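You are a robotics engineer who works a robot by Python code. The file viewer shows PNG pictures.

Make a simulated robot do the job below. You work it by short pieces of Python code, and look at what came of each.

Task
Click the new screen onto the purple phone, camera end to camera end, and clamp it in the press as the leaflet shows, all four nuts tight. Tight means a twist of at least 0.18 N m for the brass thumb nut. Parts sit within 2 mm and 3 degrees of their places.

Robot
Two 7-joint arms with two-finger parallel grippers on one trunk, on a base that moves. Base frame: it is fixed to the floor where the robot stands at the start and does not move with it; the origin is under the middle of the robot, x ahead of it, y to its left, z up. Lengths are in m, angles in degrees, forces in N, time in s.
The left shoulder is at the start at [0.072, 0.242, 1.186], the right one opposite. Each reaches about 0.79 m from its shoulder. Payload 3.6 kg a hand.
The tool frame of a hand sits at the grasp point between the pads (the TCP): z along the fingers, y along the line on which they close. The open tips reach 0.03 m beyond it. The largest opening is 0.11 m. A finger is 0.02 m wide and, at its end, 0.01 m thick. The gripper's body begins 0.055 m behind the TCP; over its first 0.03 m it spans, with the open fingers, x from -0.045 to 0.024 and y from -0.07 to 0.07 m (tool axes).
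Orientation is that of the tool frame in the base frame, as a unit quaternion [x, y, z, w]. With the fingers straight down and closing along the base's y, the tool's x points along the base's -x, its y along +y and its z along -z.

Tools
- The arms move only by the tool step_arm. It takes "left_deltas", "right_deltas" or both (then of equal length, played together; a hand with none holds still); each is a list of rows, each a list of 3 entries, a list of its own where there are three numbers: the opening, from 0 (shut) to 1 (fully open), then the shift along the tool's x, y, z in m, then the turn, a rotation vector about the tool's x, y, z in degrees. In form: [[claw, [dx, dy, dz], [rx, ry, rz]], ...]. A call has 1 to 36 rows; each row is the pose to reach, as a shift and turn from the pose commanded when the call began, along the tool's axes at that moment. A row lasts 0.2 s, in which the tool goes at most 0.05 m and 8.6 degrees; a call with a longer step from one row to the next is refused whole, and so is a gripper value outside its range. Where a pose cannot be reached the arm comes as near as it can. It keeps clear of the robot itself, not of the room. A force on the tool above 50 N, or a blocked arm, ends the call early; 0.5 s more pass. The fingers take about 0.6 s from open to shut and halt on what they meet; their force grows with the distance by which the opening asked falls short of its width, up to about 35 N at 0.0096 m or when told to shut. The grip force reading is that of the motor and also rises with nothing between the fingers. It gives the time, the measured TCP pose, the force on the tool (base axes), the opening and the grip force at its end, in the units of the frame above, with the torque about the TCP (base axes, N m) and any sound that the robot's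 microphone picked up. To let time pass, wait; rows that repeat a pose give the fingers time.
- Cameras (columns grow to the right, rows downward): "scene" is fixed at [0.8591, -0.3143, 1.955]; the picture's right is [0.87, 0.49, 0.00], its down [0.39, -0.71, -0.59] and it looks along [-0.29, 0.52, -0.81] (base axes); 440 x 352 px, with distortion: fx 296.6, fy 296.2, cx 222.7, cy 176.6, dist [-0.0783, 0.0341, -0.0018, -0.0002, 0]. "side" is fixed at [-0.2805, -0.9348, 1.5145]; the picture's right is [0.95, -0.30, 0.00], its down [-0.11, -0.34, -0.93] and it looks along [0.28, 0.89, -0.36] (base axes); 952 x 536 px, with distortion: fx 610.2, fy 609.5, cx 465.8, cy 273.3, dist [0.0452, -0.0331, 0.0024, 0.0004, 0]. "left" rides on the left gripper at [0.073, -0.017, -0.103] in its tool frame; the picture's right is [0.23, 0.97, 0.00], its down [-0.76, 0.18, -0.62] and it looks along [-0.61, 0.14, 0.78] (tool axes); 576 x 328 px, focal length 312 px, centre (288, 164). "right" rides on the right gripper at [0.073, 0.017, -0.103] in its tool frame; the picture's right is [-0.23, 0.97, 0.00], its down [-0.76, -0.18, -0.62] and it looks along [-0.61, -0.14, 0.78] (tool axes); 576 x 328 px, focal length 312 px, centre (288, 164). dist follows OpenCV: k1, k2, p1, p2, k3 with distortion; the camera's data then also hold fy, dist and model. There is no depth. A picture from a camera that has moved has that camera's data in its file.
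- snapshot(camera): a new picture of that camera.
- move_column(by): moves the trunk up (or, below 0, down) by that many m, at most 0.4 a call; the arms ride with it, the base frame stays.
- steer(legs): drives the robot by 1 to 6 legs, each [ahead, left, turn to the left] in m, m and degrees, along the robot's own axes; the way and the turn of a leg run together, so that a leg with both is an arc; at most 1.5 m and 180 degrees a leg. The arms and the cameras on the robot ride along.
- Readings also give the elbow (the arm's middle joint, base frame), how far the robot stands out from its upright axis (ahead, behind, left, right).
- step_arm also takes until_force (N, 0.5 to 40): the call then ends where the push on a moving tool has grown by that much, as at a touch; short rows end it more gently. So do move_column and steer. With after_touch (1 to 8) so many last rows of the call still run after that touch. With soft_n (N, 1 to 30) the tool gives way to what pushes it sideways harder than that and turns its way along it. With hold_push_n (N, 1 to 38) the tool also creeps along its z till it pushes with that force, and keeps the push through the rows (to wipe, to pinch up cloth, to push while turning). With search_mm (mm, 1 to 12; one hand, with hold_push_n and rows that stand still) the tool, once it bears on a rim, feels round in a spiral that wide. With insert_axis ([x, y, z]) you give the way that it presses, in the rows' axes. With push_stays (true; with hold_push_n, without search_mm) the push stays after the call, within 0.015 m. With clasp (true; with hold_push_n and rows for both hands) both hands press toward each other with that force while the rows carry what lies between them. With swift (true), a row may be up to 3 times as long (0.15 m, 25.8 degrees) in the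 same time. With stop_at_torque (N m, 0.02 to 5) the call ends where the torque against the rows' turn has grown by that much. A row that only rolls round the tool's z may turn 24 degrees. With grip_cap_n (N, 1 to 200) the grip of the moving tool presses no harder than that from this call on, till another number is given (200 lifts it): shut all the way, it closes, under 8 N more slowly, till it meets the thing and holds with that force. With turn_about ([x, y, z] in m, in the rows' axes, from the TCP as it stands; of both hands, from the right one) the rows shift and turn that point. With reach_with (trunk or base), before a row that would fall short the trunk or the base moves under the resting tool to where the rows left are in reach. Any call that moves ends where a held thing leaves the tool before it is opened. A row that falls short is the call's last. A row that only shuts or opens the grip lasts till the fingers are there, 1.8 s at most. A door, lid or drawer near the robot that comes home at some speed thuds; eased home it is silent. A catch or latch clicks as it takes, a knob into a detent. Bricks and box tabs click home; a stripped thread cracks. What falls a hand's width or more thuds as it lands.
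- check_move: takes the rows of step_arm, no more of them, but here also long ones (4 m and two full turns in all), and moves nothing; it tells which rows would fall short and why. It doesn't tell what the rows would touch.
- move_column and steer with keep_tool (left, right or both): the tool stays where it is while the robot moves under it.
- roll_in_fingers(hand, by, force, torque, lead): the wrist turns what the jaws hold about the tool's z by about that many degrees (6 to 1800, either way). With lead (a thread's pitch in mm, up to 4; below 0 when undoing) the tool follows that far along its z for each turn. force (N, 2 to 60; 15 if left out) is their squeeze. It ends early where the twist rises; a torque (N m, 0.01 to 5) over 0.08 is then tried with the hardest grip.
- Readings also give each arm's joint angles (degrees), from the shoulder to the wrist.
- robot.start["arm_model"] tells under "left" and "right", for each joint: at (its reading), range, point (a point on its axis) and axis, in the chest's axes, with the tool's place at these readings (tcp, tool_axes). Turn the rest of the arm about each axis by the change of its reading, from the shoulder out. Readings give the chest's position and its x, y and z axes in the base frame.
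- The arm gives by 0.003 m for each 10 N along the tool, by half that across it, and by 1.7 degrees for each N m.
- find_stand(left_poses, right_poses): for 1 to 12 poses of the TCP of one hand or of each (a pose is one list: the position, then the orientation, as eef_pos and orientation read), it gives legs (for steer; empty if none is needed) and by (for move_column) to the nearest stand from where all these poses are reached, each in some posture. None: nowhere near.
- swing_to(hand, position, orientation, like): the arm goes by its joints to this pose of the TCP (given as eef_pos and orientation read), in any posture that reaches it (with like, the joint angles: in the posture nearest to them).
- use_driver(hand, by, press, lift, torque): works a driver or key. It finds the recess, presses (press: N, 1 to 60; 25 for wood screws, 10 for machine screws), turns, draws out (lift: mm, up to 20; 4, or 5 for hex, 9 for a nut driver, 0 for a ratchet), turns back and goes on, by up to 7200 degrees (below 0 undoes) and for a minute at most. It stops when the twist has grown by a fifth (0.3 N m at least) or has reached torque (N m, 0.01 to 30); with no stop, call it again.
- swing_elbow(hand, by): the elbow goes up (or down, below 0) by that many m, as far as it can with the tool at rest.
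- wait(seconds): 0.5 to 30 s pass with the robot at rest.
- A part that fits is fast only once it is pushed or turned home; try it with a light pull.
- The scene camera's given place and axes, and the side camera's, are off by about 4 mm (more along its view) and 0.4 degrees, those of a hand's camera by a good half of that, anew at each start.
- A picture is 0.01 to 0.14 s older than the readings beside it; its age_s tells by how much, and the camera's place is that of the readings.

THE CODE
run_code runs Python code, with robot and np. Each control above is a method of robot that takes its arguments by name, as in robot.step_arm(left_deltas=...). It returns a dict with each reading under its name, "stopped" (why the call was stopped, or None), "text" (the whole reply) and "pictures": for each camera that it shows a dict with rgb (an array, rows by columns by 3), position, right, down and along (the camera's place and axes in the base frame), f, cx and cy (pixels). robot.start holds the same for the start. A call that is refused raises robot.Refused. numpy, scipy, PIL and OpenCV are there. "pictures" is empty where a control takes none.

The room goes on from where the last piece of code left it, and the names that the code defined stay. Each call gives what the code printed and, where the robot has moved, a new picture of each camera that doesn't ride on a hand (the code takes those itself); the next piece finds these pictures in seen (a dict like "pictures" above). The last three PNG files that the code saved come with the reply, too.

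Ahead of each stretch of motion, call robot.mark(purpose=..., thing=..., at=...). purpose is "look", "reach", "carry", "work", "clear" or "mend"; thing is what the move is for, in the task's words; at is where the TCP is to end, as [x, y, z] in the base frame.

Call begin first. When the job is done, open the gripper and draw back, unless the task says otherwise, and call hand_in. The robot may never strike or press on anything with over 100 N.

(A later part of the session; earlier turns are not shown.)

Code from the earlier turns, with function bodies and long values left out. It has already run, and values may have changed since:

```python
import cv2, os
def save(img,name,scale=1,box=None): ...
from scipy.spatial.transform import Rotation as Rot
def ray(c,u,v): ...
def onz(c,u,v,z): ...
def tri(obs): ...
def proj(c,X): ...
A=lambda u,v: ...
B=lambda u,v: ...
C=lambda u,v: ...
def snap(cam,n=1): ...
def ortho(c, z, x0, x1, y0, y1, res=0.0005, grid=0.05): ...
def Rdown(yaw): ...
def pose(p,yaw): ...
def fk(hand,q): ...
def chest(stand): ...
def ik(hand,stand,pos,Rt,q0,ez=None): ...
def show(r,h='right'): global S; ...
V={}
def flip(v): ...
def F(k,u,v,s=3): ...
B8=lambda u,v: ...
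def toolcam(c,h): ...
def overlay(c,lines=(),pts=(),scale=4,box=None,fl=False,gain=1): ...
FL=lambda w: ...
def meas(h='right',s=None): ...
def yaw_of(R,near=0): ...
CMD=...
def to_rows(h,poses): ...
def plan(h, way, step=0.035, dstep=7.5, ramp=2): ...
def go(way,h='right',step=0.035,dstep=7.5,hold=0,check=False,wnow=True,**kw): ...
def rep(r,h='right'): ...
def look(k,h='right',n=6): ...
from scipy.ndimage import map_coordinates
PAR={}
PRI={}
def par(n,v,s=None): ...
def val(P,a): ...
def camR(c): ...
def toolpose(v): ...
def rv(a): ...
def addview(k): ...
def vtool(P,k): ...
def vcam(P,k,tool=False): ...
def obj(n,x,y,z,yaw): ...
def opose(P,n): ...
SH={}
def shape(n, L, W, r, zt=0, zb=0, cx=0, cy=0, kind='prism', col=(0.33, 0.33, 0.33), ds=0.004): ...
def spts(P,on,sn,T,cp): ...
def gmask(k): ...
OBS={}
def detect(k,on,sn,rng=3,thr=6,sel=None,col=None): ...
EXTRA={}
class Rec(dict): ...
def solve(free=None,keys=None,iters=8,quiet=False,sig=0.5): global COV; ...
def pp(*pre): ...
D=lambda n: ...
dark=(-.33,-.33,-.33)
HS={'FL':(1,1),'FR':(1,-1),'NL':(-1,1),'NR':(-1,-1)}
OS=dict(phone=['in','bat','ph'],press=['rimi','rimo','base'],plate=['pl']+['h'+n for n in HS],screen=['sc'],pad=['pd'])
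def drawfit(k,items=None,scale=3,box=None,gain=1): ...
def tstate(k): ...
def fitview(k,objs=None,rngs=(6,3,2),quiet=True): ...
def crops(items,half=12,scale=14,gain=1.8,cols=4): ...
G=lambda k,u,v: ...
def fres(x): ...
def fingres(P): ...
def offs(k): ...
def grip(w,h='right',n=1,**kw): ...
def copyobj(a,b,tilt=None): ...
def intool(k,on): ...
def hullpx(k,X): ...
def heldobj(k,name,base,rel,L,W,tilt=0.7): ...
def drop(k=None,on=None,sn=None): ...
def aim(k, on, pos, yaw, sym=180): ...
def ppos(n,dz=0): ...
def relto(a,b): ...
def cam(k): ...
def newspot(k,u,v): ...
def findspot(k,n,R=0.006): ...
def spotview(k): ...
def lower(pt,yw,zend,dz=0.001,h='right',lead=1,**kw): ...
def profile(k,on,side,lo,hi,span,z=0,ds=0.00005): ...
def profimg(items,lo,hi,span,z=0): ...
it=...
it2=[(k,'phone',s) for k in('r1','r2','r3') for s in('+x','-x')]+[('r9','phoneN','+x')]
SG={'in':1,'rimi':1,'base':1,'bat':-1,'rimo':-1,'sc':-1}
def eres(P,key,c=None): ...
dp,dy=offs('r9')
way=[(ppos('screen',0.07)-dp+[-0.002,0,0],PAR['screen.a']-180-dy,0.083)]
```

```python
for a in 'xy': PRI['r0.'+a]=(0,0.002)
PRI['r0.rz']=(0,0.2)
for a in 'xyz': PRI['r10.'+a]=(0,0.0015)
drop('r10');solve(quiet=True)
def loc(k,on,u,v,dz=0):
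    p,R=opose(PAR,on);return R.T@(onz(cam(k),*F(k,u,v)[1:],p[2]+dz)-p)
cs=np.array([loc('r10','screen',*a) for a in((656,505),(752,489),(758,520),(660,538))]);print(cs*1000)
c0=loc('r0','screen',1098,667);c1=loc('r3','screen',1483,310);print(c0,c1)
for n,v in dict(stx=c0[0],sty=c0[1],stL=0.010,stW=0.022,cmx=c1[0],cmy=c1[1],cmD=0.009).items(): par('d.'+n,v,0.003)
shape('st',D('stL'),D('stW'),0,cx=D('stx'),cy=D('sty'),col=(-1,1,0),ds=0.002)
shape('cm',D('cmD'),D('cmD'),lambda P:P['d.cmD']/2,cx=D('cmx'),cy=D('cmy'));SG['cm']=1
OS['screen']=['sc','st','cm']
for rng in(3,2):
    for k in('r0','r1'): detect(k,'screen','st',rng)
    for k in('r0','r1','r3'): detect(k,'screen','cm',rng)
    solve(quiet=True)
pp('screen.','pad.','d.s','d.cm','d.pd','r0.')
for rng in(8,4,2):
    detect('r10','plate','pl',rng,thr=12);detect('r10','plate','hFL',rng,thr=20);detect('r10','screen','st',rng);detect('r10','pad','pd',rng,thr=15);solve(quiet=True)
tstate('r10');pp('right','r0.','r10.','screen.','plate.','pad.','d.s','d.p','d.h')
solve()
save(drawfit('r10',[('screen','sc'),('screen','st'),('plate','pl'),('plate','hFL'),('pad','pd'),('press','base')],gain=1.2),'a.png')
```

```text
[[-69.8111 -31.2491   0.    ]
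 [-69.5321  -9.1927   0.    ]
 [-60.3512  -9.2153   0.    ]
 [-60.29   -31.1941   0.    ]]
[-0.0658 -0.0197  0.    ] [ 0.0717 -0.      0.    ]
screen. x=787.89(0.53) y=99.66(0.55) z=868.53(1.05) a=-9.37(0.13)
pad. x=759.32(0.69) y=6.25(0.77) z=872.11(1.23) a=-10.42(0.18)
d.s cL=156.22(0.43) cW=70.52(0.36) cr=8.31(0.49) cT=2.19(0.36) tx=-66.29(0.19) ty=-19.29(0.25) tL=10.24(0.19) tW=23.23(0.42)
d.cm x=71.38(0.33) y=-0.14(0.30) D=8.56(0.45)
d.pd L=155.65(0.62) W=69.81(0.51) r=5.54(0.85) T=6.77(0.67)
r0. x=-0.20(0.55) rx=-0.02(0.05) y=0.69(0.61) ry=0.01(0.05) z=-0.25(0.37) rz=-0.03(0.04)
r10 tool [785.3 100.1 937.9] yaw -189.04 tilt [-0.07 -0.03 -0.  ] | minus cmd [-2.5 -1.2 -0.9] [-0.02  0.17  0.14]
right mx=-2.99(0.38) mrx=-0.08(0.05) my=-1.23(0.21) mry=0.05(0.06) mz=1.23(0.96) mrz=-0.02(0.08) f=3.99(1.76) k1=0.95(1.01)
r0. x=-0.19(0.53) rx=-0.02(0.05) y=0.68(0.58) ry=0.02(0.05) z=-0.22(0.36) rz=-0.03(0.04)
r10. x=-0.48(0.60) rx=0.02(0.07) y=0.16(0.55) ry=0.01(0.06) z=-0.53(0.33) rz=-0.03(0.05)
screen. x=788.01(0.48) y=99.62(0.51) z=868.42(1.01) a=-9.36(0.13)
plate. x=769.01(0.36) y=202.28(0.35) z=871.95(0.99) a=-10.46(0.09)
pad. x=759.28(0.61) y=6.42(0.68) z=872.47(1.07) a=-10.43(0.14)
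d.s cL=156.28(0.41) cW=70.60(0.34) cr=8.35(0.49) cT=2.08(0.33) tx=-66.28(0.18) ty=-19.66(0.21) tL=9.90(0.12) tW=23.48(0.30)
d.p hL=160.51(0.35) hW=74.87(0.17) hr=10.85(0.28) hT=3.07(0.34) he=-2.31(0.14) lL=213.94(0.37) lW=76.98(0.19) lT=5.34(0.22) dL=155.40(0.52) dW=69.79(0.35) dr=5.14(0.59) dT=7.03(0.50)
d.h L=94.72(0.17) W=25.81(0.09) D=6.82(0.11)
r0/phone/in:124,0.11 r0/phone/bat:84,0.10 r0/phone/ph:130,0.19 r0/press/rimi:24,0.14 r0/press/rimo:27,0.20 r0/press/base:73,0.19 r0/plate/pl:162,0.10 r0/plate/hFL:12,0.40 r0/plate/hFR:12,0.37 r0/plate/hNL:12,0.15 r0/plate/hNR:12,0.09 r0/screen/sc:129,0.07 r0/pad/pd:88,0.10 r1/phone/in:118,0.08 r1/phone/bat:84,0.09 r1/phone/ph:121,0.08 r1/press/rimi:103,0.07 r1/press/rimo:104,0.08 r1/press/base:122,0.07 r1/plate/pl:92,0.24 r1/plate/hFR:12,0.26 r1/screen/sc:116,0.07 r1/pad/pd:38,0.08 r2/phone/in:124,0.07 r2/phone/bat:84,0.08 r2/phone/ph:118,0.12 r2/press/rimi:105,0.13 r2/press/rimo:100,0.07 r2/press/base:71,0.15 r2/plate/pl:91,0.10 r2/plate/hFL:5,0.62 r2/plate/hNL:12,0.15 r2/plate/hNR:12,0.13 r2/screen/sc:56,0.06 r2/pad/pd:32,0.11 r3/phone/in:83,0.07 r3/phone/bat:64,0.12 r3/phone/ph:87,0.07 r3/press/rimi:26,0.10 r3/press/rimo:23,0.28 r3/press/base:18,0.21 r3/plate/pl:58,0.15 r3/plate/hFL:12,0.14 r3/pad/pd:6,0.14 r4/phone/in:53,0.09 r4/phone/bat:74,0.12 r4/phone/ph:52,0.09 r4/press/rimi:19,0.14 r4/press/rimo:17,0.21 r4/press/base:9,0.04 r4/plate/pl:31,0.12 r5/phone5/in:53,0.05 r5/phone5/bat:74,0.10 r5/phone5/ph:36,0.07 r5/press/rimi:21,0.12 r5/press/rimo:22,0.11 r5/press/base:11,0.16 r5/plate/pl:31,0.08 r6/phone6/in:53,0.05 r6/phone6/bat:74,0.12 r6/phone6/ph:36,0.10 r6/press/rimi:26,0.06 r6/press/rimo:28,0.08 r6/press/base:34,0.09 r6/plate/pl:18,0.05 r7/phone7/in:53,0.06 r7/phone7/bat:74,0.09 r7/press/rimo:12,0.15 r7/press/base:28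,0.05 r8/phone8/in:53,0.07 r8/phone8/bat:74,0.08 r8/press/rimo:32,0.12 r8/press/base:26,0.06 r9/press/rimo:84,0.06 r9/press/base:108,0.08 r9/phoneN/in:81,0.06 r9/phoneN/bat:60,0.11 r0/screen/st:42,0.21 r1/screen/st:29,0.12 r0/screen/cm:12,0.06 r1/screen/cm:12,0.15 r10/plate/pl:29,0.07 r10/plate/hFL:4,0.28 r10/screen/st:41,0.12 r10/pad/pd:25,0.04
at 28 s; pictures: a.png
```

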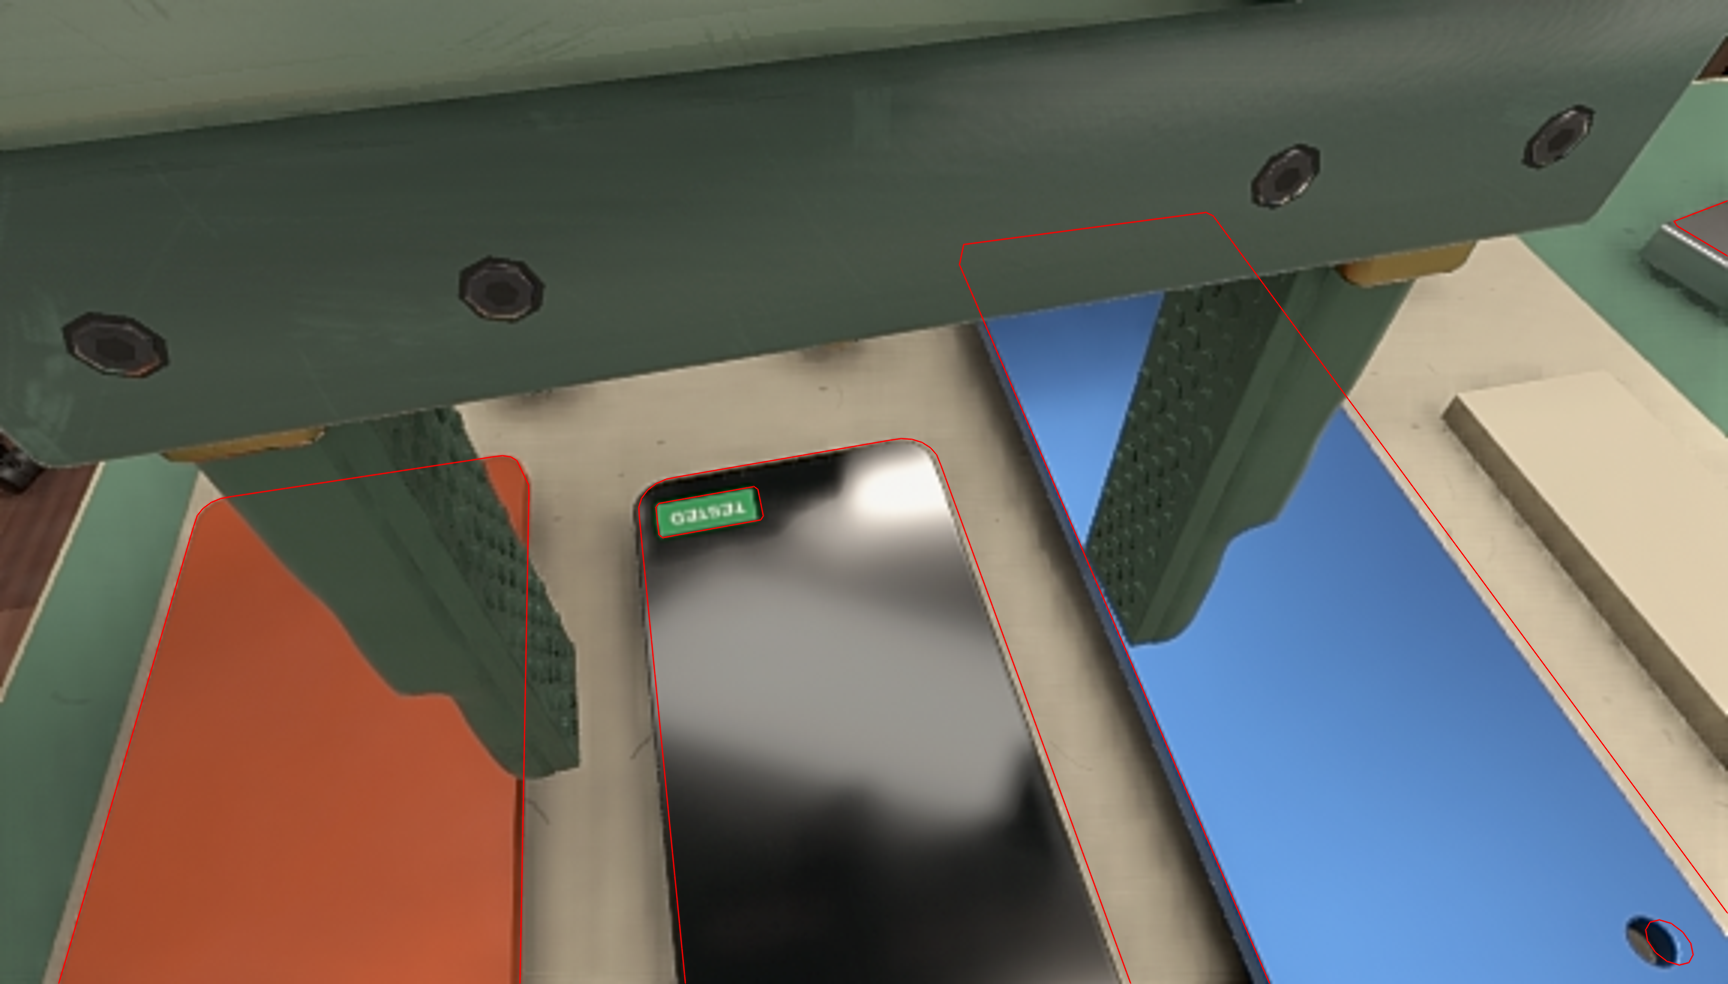

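```python
drop('r10');solve(quiet=True)
shape('plt',D('plL'),D('plW'),0,col=(-.5,0,1));shape('pdt',D('pdL'),D('pdW'),D('pdr'),col=(1,-1,0));shape('sct',D('scL'),D('scW'),D('scr'),col=dark);SG['sct']=-1
PAR['r10.y']=0.002;PAR['r10.z']=0.0005
for rng in(3,2,2):
    detect('r10','plate','plt',rng,thr=12);detect('r10','plate','hFL',rng,thr=20);detect('r10','screen','st',rng);detect('r10','pad','pdt',rng,thr=15);detect('r10','screen','sc',rng,thr=45);solve(quiet=True)
tstate('r10');pp('right','r0.','r10.','screen.','plate.','pad.','d.s','d.p','d.h','g.')
def resv(k): print(' '.join('%s/%s:%d,%.2f'%(*kk[1:],len(OBS[kk]),np.median(abs(eres(PAR,kk)))) for kk in OBS if kk[0]==k))
resv('r10')
for i in range(11):
    k='r%d'%i;p,R=vtool(PAR,k);p1,R1=meas('right',V[k]['S']);print(k,((p-p1)*1000).round(1),(Rot.from_matrix(R)*R1.inv()).as_rotvec(degrees=True).round(2))
save(drawfit('r10',[('screen','sc'),('screen','st'),('plate','pl'),('plate','hFL'),('pad','pd'),('press','base')],gain=1.2),'a.png')
```

```text
r10 tool [786.2 100.8 940.1] yaw -189.01 tilt [ 0.   -0.02  0.  ] | minus cmd [-1.5 -0.6  1.3] [0.05 0.18 0.17]
right mx=-2.95(0.38) mrx=-0.02(0.04) my=-1.06(0.21) mry=0.02(0.06) mz=1.29(0.96) mrz=-0.00(0.08) f=2.99(1.75) k1=-0.91(0.96)
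r0. x=-0.53(0.53) rx=-0.01(0.05) y=0.77(0.57) ry=0.00(0.05) z=-0.31(0.35) rz=-0.05(0.04)
r10. x=0.43(0.59) rx=0.09(0.06) y=0.80(0.54) ry=0.02(0.06) z=1.71(0.27) rz=-0.00(0.05)
screen. x=787.68(0.48) y=99.40(0.50) z=869.00(1.00) a=-9.40(0.11)
plate. x=768.79(0.35) y=202.02(0.35) z=872.27(0.99) a=-10.50(0.09)
pad. x=758.68(0.62) y=6.33(0.69) z=873.45(1.09) a=-10.47(0.15)
d.s cL=156.69(0.35) cW=71.25(0.20) cr=8.67(0.40) cT=2.01(0.27) tx=-66.55(0.16) ty=-19.30(0.14) tL=9.99(0.13) tW=22.74(0.21)
d.p hL=160.82(0.35) hW=75.00(0.17) hr=10.86(0.28) hT=3.08(0.34) he=-2.32(0.14) lL=214.15(0.37) lW=76.86(0.17) lT=5.89(0.19) dL=155.47(0.53) dW=69.58(0.43) dr=4.85(0.66) dT=7.23(0.54)
d.h L=94.87(0.17) W=25.93(0.09) D=6.97(0.10)
g. x=9.66(0.13) o=0.63(0.19) z=29.46(0.88)
plate/plt:51,0.10 plate/hFL:12,0.71 screen/st:42,0.10 pad/pdt:17,0.01 screen/sc:60,0.19
r0 [-0.2  0.9 -0.1] [ 0.03 -0.   -0.09]
r1 [-0.5  0.3 -0.5] [-0.03  0.02 -0.05]
r2 [1.  0.6 0.4] [-0.02  0.09  0.06]
r3 [ 1.3 -0.2  1.1] [0.07 0.03 0.05]
r4 [ 0.2 -0.3  0.5] [-0.04  0.1   0.08]
r5 [ 0.3 -0.3  0.7] [0.03 0.1  0.06]
r6 [ 0.4 -0.7  0.4] [ 0.02 -0.12  0.07]
r7 [-0.1 -0.6  1.7] [-0.03 -0.11  0.02]
r8 [0.1 0.2 0.3] [-0.02 -0.1   0.04]
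r9 [ 0.  -0.8  0.7] [-0.05 -0.07  0.05]
r10 [ 0.7 -0.   2.8] [ 0.12 -0.03  0.05]
at 28 s; pictures: a.png
```

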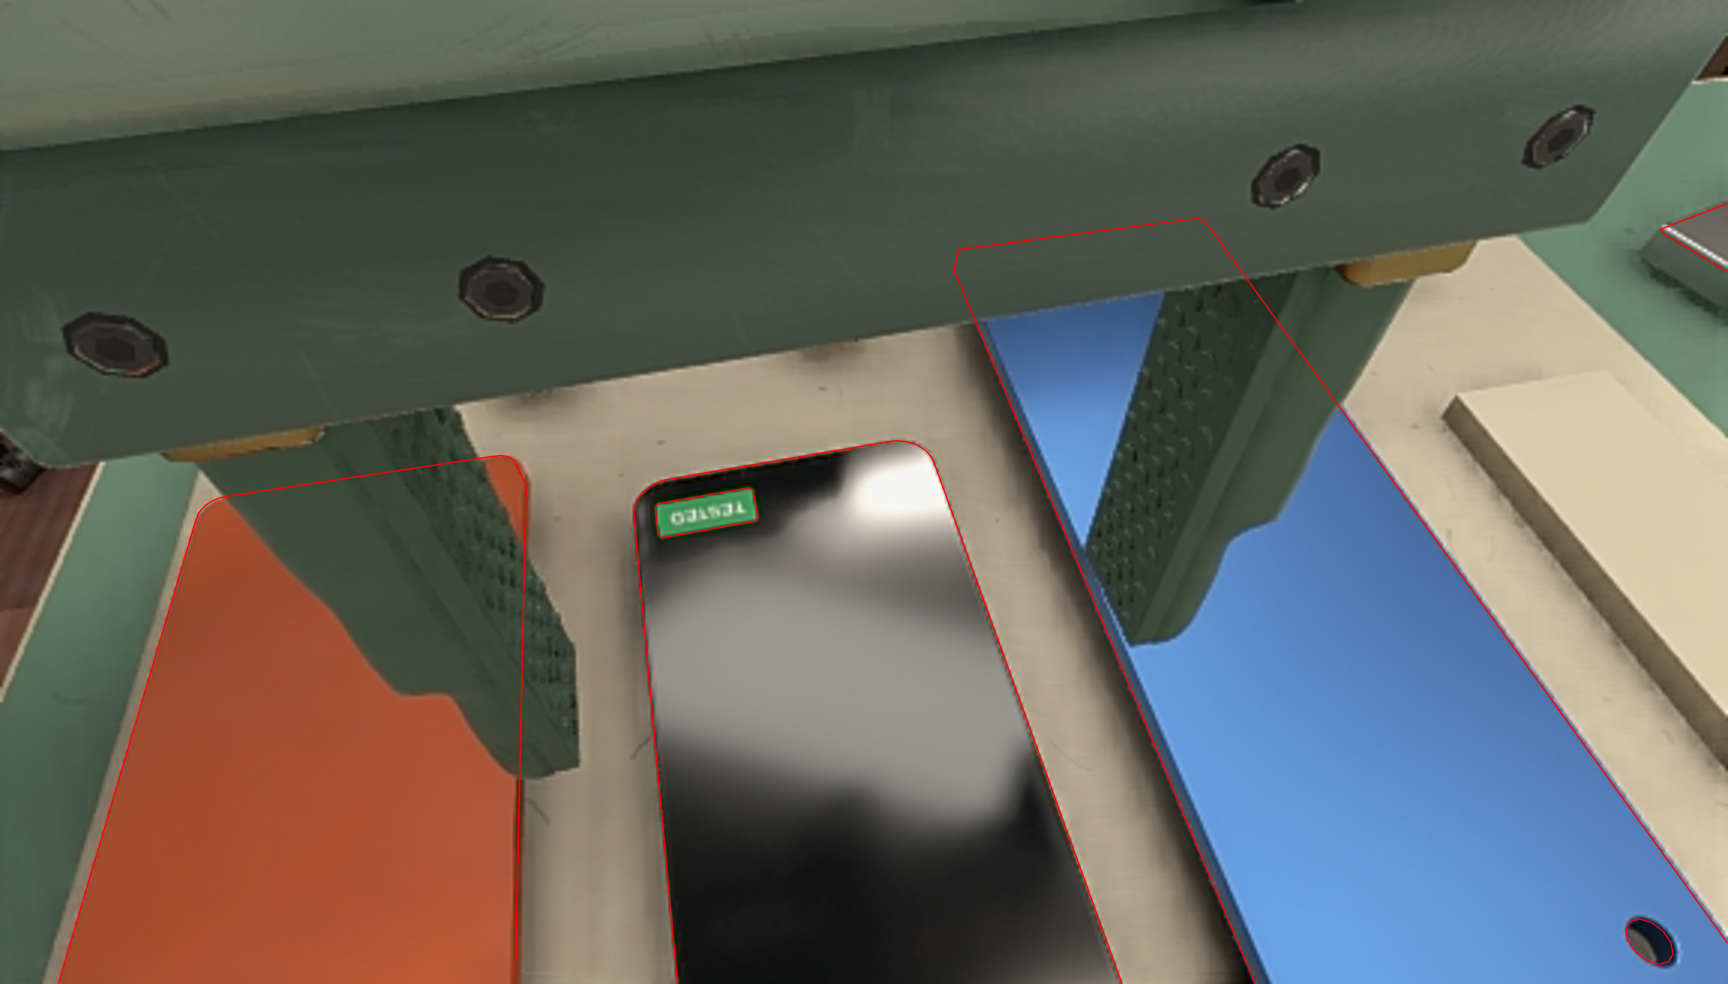

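```python
def addview(k,s=0.0012):
    V[k]['tp']=toolpose(V[k])
    for a in 'xyz': par(k+'.'+a,0,s);par(k+'.r'+a,0,0.07)
def nextview(k,prev):
    look(k);addview(k)
    for a in 'xyz': par(k+'.'+a,PAR[prev+'.'+a]*0.7,0.0009)
def fitv(k,items,rngs=(4,2)):
    for rng in rngs:
        for on,sn,thr in items: detect(k,on,sn,rng,thr=thr)
        solve(quiet=True,iters=4)
    resv(k);tstate(k)
dp,dy=offs('r10')
p,R=opose(PAR,'screen');tgt=p+R@[-0.002,0,0];tgt[2]=0.8670+PAR['g.z'];print(tgt)
r=go([(tgt-dp,PAR['screen.a']-180-dy,0.083)],step=0.015);nextview('r11','r10')
IT=[('plate','plt',12),('screen','st',6),('pad','pdt',15),('screen','sc',45)]
fitv('r11',IT);rel=intool('r11','screen');pp('g.','screen.','d.s')
save(drawfit('r11',gain=1.2),'a.png')
```

```text
[0.7857 0.0997 0.8965]
t 29.6 stopped None pos [0.7847, 0.1001, 0.8933] q [0.997, -0.083, -0.001, 0.001] F [-1.0, 0.7, -0.8] T [-0.01, -0.01, 0.04] w 0.0828 gf 0.1
  j [85.4, 73.8, -92.8, 102.6, -123.9, 90.7, 12.5] elbow [0.5255, -0.0134, 1.1579] base [0.3412, 0.5203, 0.1] chest [0.3957, 0.5208, 1.1882]
   right joints allow a turn about the tool's z of [160.0, -190.0]
  meas-cmd mm [-2.6 -0.2 -1.8] deg [-0.05  0.32  0.05]
plate/plt:29,0.09 pad/pdt:6,0.29 screen/sc:35,0.16
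r11 tool [784.2 100.2 896. ] yaw -189.56 tilt [-0.11  0.09  0.  ] | minus cmd [-3.  -0.1  0.9] [-0.06  0.29  0.  ]
screen in tool [ 3.7   0.49 27.17] [ 0.12  0.07 -0.17]
g. x=9.67(0.13) o=0.63(0.19) z=29.44(0.88)
screen. x=787.77(0.48) y=99.04(0.44) z=868.84(0.99) a=-9.39(0.10)
d.s cL=157.01(0.32) cW=71.52(0.17) cr=8.84(0.40) cT=1.91(0.27) tx=-66.61(0.16) ty=-19.30(0.13) tL=10.01(0.13) tW=22.75(0.20)
at 30 s; pictures: scene, side, a.png
```

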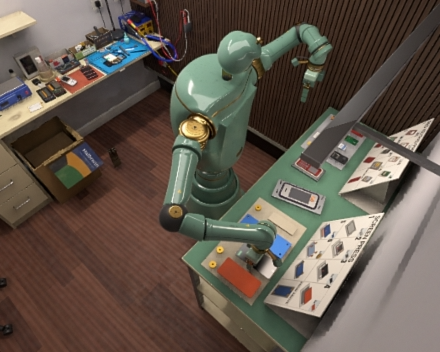

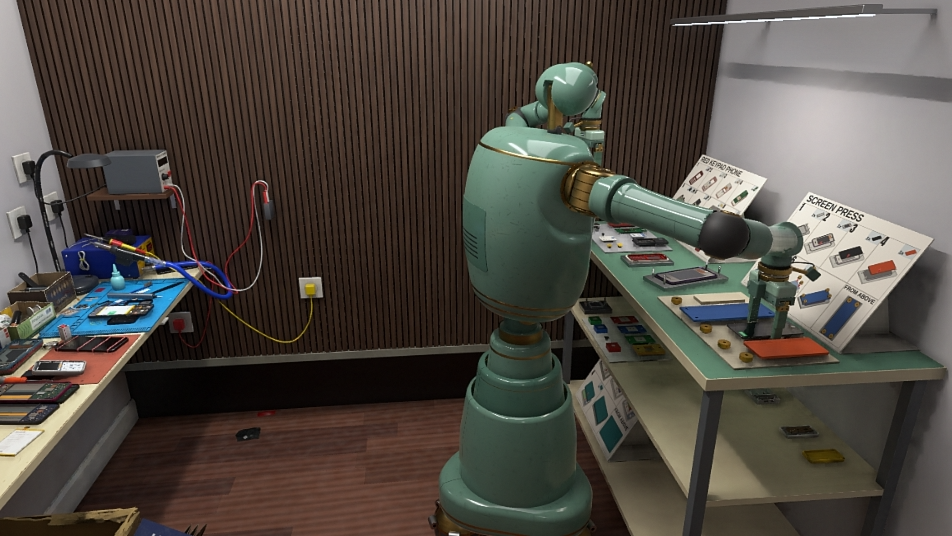

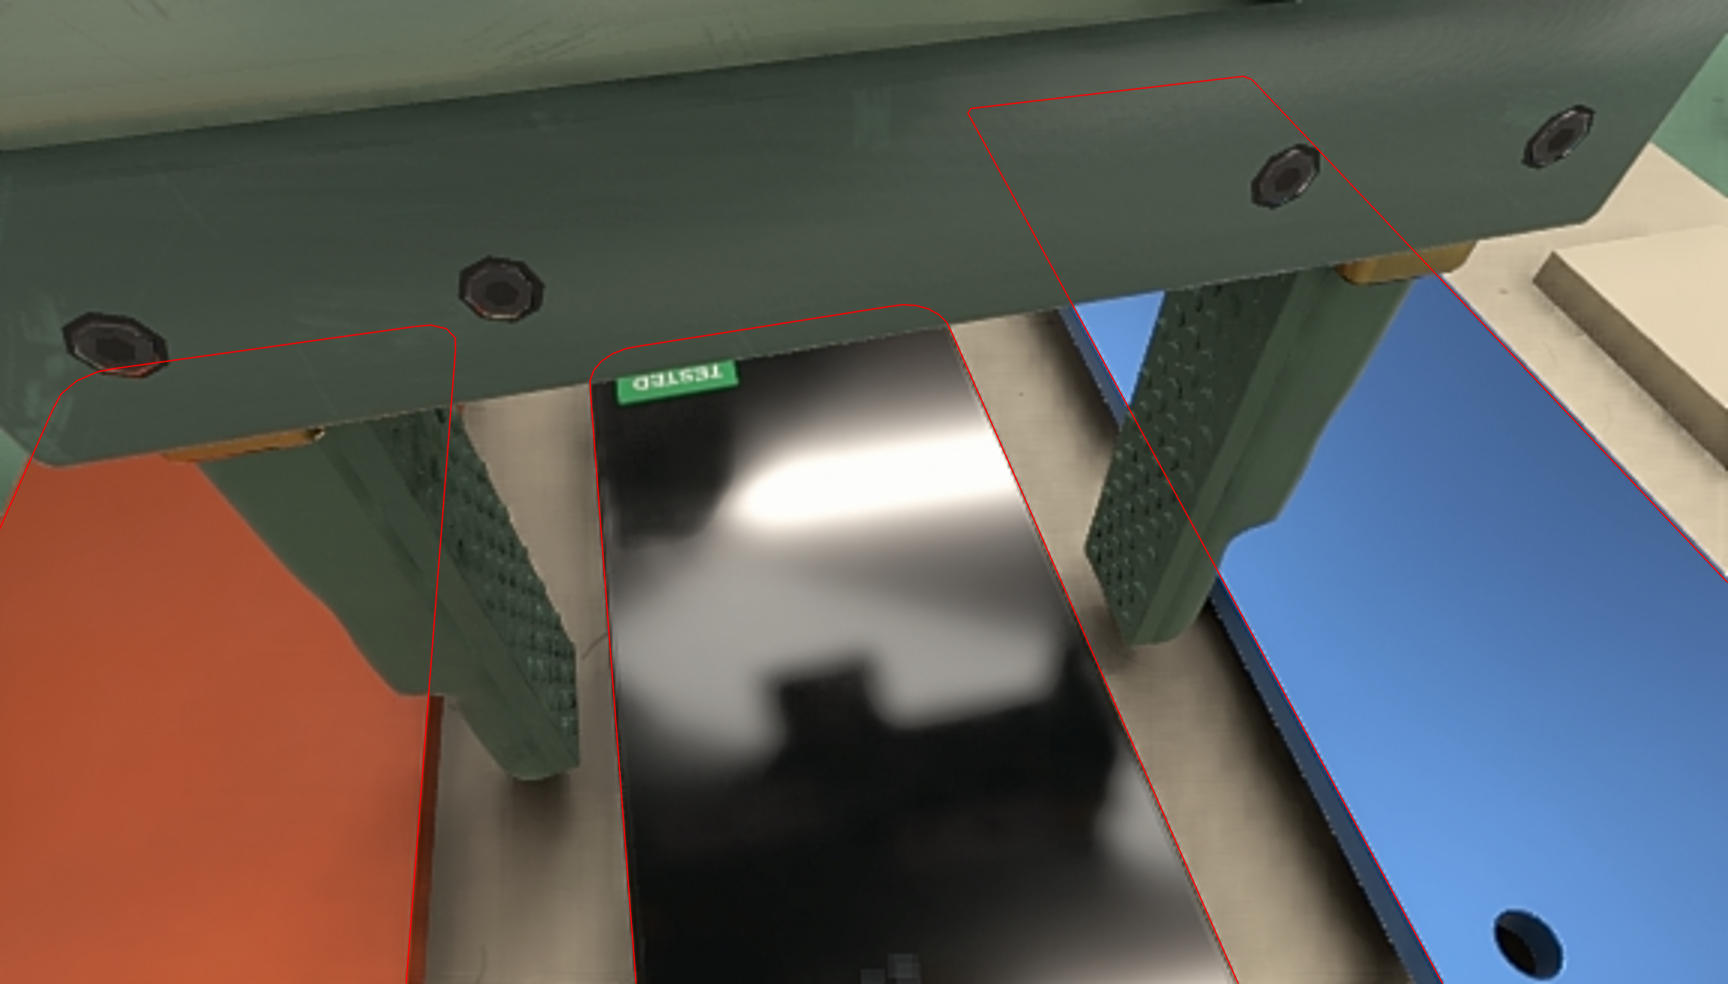

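```python
def gmask(k):
    c=vcam(PAR,k,True);h=V[k]['h'];w=V[k]['S'][h+'_grip_width'];m=np.zeros((328,576),np.uint8)
    for s in(1,-1):
        for pts in([(x,s*(w/2+t),z) for x in(-.0105,.0105) for t in(0,0.012) for z in(0.0297,-0.045)],[(x,s*(w/2+t),z) for x in(-.0105,.0105) for t in(0,0.024) for z in(0.006,-0.045)]):
            cv2.fillConvexPoly(m,cv2.convexHull(proj(c,np.array(pts)).astype(np.int32)),1)
    e=[(0,261),(575,169),(575,327),(0,327)]
    if h=='left': e=[(575-a,b-5) for a,b in e]
    cv2.fillPoly(m,[np.array(e)],1);m=cv2.dilate(m,np.ones((7,7),np.uint8))
    m[:3]=1;m[:,:3]=1;m[:,-3:]=1
    for poly in V[k].get('occ',[]): cv2.fillPoly(m,[np.array(poly,np.int32)],1)
    return m
for n in HS: SH['h'+n]['col']=np.array([.7,0,-1.])
detect('r10','plate','hFL',3,thr=30);detect('r3','screen','cm',2)
fitv('r11',IT+[('plate','hFR',30)]);resv('r10');rel=intool('r11','screen');pp('g.','screen.','plate.','d.s','d.h','d.pl')
im=V['r11']['rgb'].copy();im[gmask('r11')>0]//=2;save(np.ascontiguousarray(im[::-1,::-1]),'a.png',2)
it=[(k,'screen',s) for k in('r0','r2','r3','r10','r11') for s in('+y','-y')]
save(profimg(it,0.030,0.042,0.06),'b.png')
```

```text
plate/plt:33,0.07 pad/pdt:5,0.23 screen/sc:43,0.13 screen/st:20,0.08 plate/hFR:11,0.67
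r11 tool [785.1 100.1 895.9] yaw -189.57 tilt [-0.09  0.08  0.  ] | minus cmd [-2.1 -0.2  0.8] [-0.04  0.28 -0.01]
plate/plt:51,0.08 plate/hFL:12,0.48 screen/st:42,0.10 pad/pdt:17,0.04 screen/sc:60,0.17
screen in tool [ 2.52  0.55 26.77] [ 0.1   0.07 -0.12]
g. x=9.68(0.13) o=0.69(0.18) z=29.47(0.88)
screen. x=787.47(0.42) y=99.13(0.43) z=869.13(0.98) a=-9.45(0.09)
plate. x=768.61(0.31) y=201.86(0.30) z=872.37(0.97) a=-10.51(0.09)
d.s cL=156.91(0.32) cW=71.38(0.16) cr=8.76(0.40) cT=2.04(0.25) tx=-66.62(0.15) ty=-19.33(0.11) tL=9.98(0.12) tW=22.69(0.17)
d.h L=94.97(0.15) W=25.94(0.08) D=7.06(0.09)
d.pl L=214.35(0.33) W=76.89(0.15) T=6.00(0.18)
at 30 s; pictures: a.png, b.png
```

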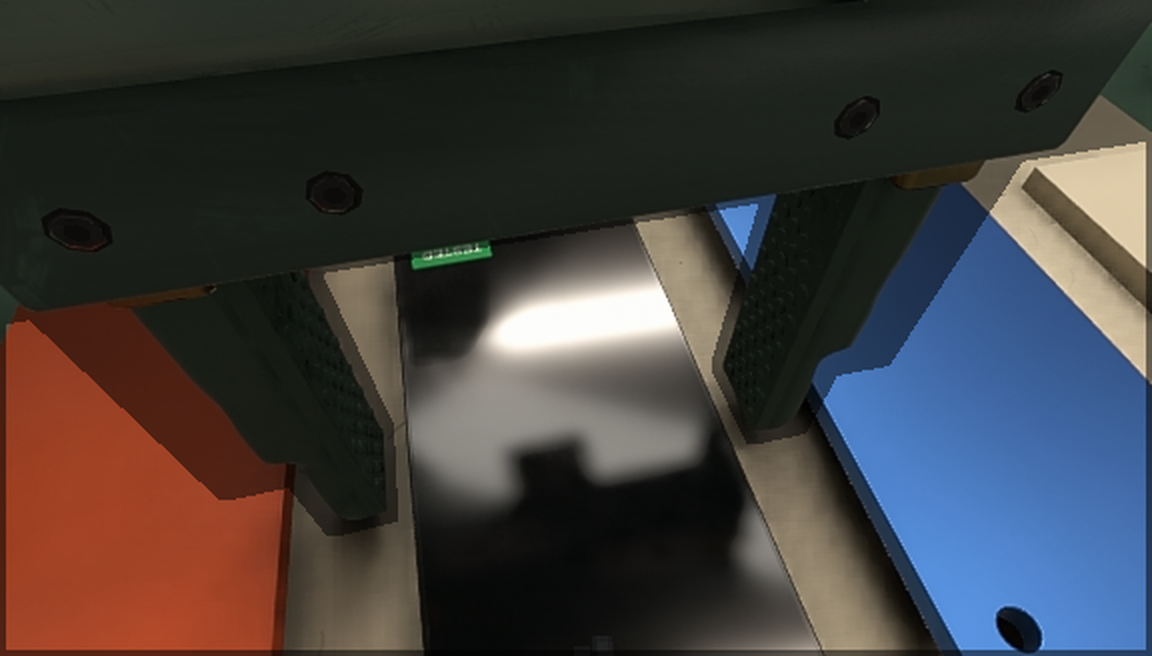

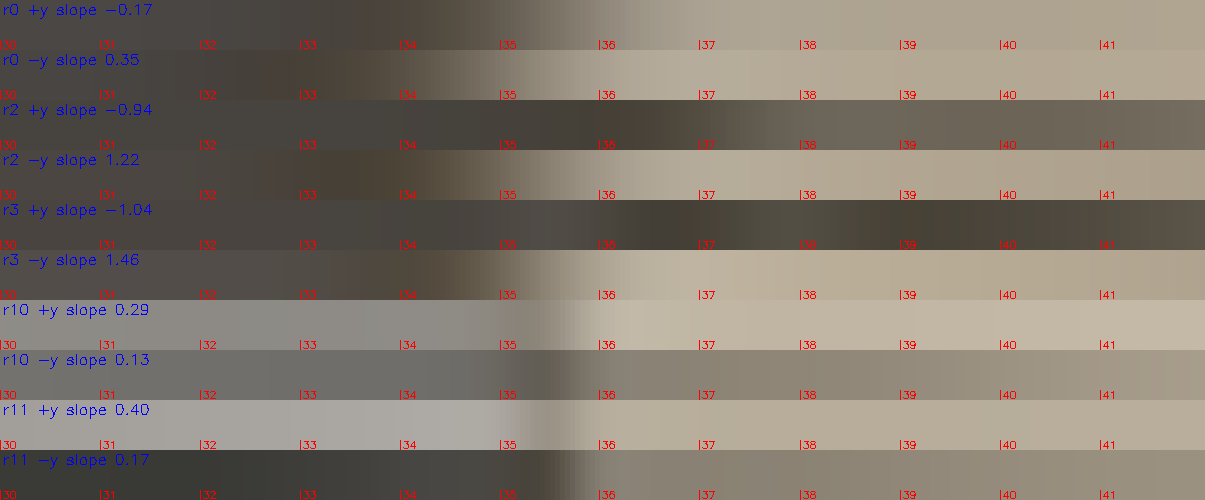

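```python
c=CMD['right'];p1=c['p']+[0,-0.0003,0.0004]
r=robot.step_arm(right_deltas=to_rows('right',[(p1,c['R'],0)]*2),grip_cap_n=13);c['p']=p1;c['w']=0;rep(r)
nextview('r12','r11');copyobj('screen','screen12',0.1)
fitv('r12',[('plate','plt',12),('screen12','st',6),('pad','pdt',15),('screen12','sc',45),('plate','hFR',30)]);rel=intool('r12','screen12');relto('screen12','screen')
save(drawfit('r12',gain=1.2),'a.png')
```

```text
t 31.5 stopped None pos [0.7847, 0.0986, 0.8944] q [0.996, -0.084, 0.001, 0.0] F [-0.4, 0.0, 2.2] T [0.0, -0.01, 0.02] w 0.071 gf 9.5
  j [85.3, 73.9, -92.6, 102.5, -123.8, 90.6, 12.4] elbow [0.5259, -0.0136, 1.1601] base [0.3412, 0.5203, 0.1] chest [0.3955, 0.5209, 1.1882]
   right joints allow a turn about the tool's z of [160.0, -190.0]
  meas-cmd mm [-2.6 -1.4 -1.1] deg [ 0.04  0.09 -0.08]
plate/plt:33,0.08 screen12/st:21,0.08 pad/pdt:9,0.06 screen12/sc:22,0.16 plate/hFR:12,0.74
r12 tool [785.4  99.4 897.1] yaw -189.62 tilt [ 0.01 -0.14  0.  ] | minus cmd [-1.9 -0.7  1.6] [ 0.06  0.06 -0.05]
screen12 in tool [ 2.77  0.03 27.53] [-0.03 -0.12  0.05]
screen12 rel screen [0.66 0.04 0.44] yaw -0.23 normal deg [-0.01 -0.  ]
at 31 s; pictures: scene, side, a.png
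```

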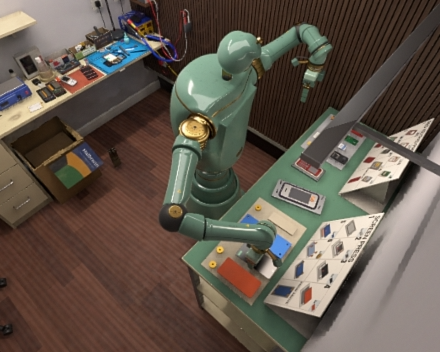

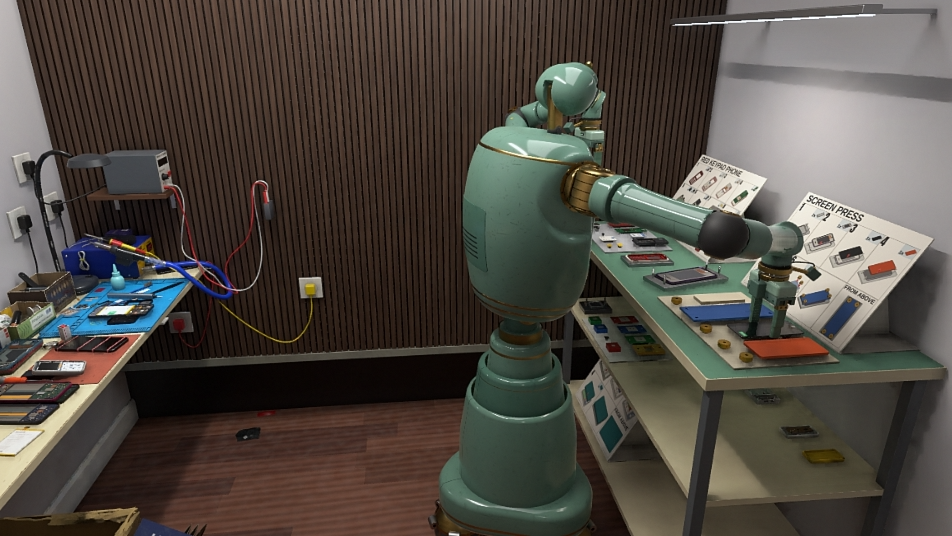

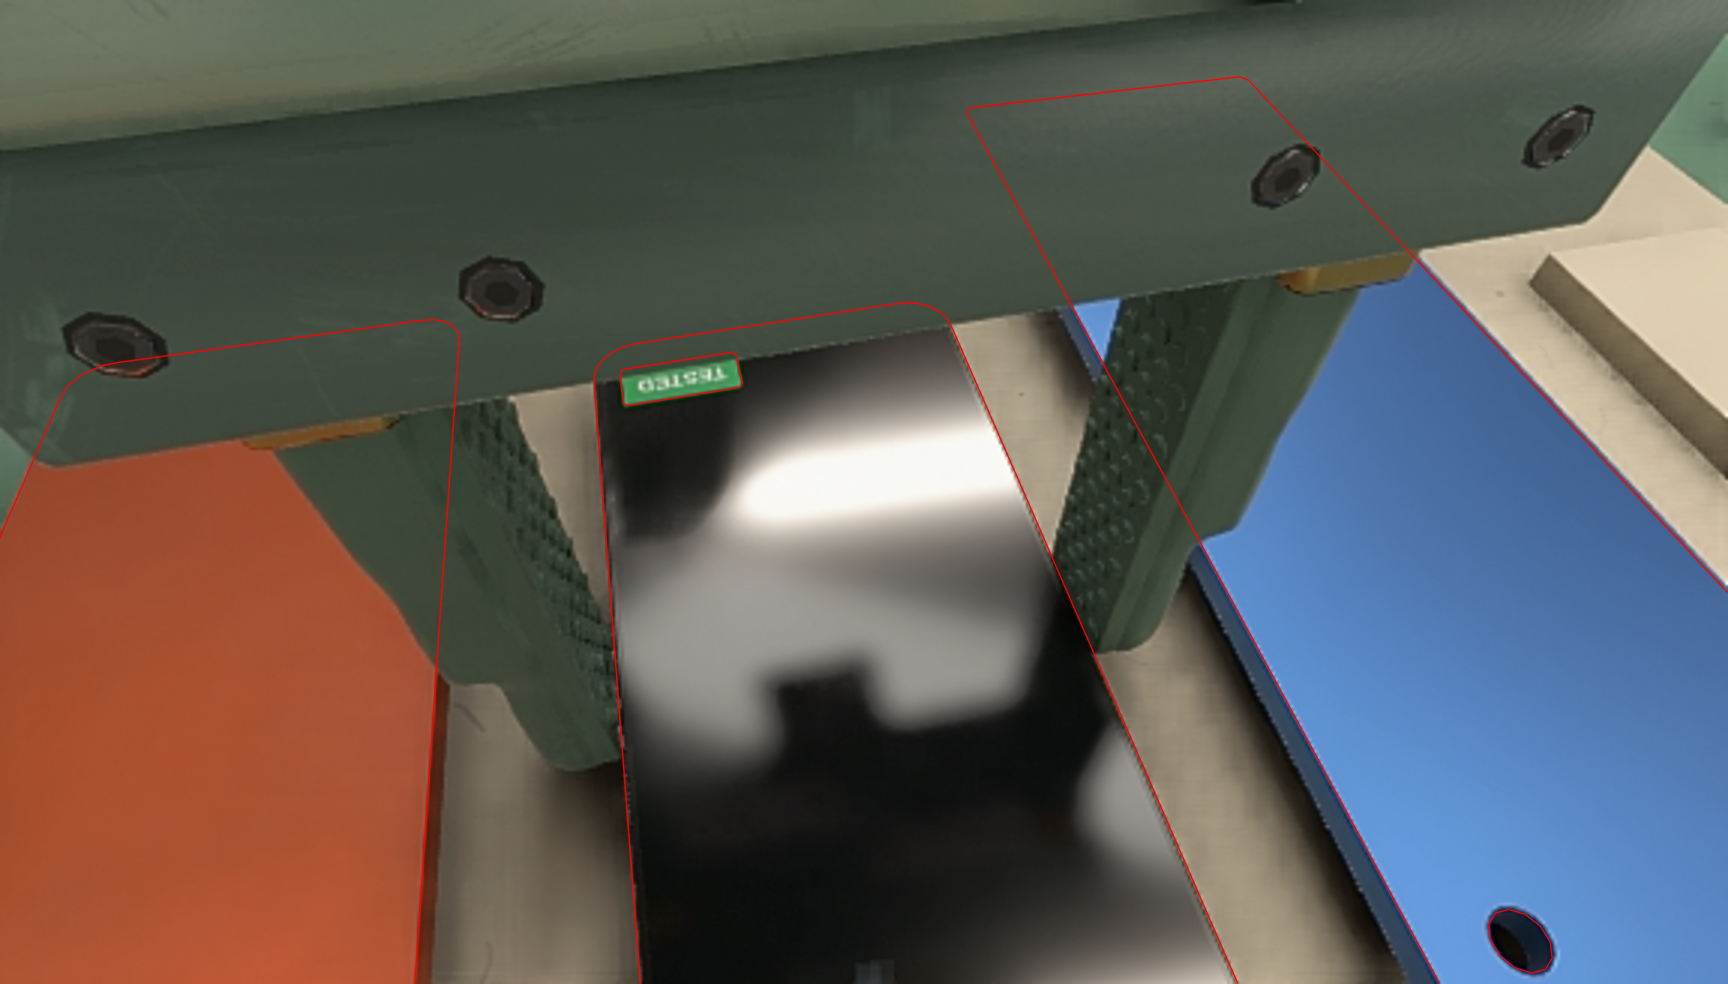

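```python
EXTRA['tie12']=lambda P:np.array([(P['screen12.z']-P['screen.z'])/0.0001,(P['screen12.x']-P['screen.x'])/0.0003])
EXTRA['tie8']=lambda P:np.array([(P['phone8.'+a]-P['phoneN.'+a])/0.0001 for a in 'xyz'])
solve(quiet=True);relS=intool('r12','screen12')
dp,dy=offs('r7');dp=(dp+offs('r8')[0])/2
yw=PAR['phoneN.a']-dy-0.05
pt=ppos('phoneN',0.0023+0.003+0.004)-Rdown(yw).apply(relS[0])-dp;print(pt,yw)
p0=CMD['right']['p'];y0=CMD['right']['yaw']
robot.mark(purpose='carry',thing='new screen',at=[0.826,0.449,0.902])
r=go([(p0+[0,0,0.02],y0,0),((0.795,0.15,0.94),y0+2,0),(pt+[-0.003,-0.04,0.032],yw,0),(pt+[0,0,0.014],yw,0),(pt,yw,0)],step=0.024,hold=1)
nextview('r13','r7')
save(flip(V['r13']),'a.png',3)
```

```text
screen12 in tool [ 2.3  -0.05 27.98] [-0.03 -0.14 -0.01]
[0.8266 0.4489 0.9068] -177.1409766065458
t 35.9 stopped None pos [0.8246, 0.4481, 0.9057] q [1.0, 0.025, 0.002, -0.002] F [0.2, 0.6, 0.1] T [-0.04, -0.03, -0.02] w 0.071 gf 10.7
  j [88.1, 23.0, -92.3, 94.8, -131.7, 101.6, 38.2] elbow [0.7097, 0.1825, 1.1295] base [0.3412, 0.5203, 0.1] chest [0.3972, 0.5195, 1.1861]
   right joints allow a turn about the tool's z of [150.0, -220.0]
  meas-cmd mm [-2.  -0.8 -1.1] deg [ 0.28 -0.02  0.01]
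at 36 s; pictures: scene, side, a.png
```

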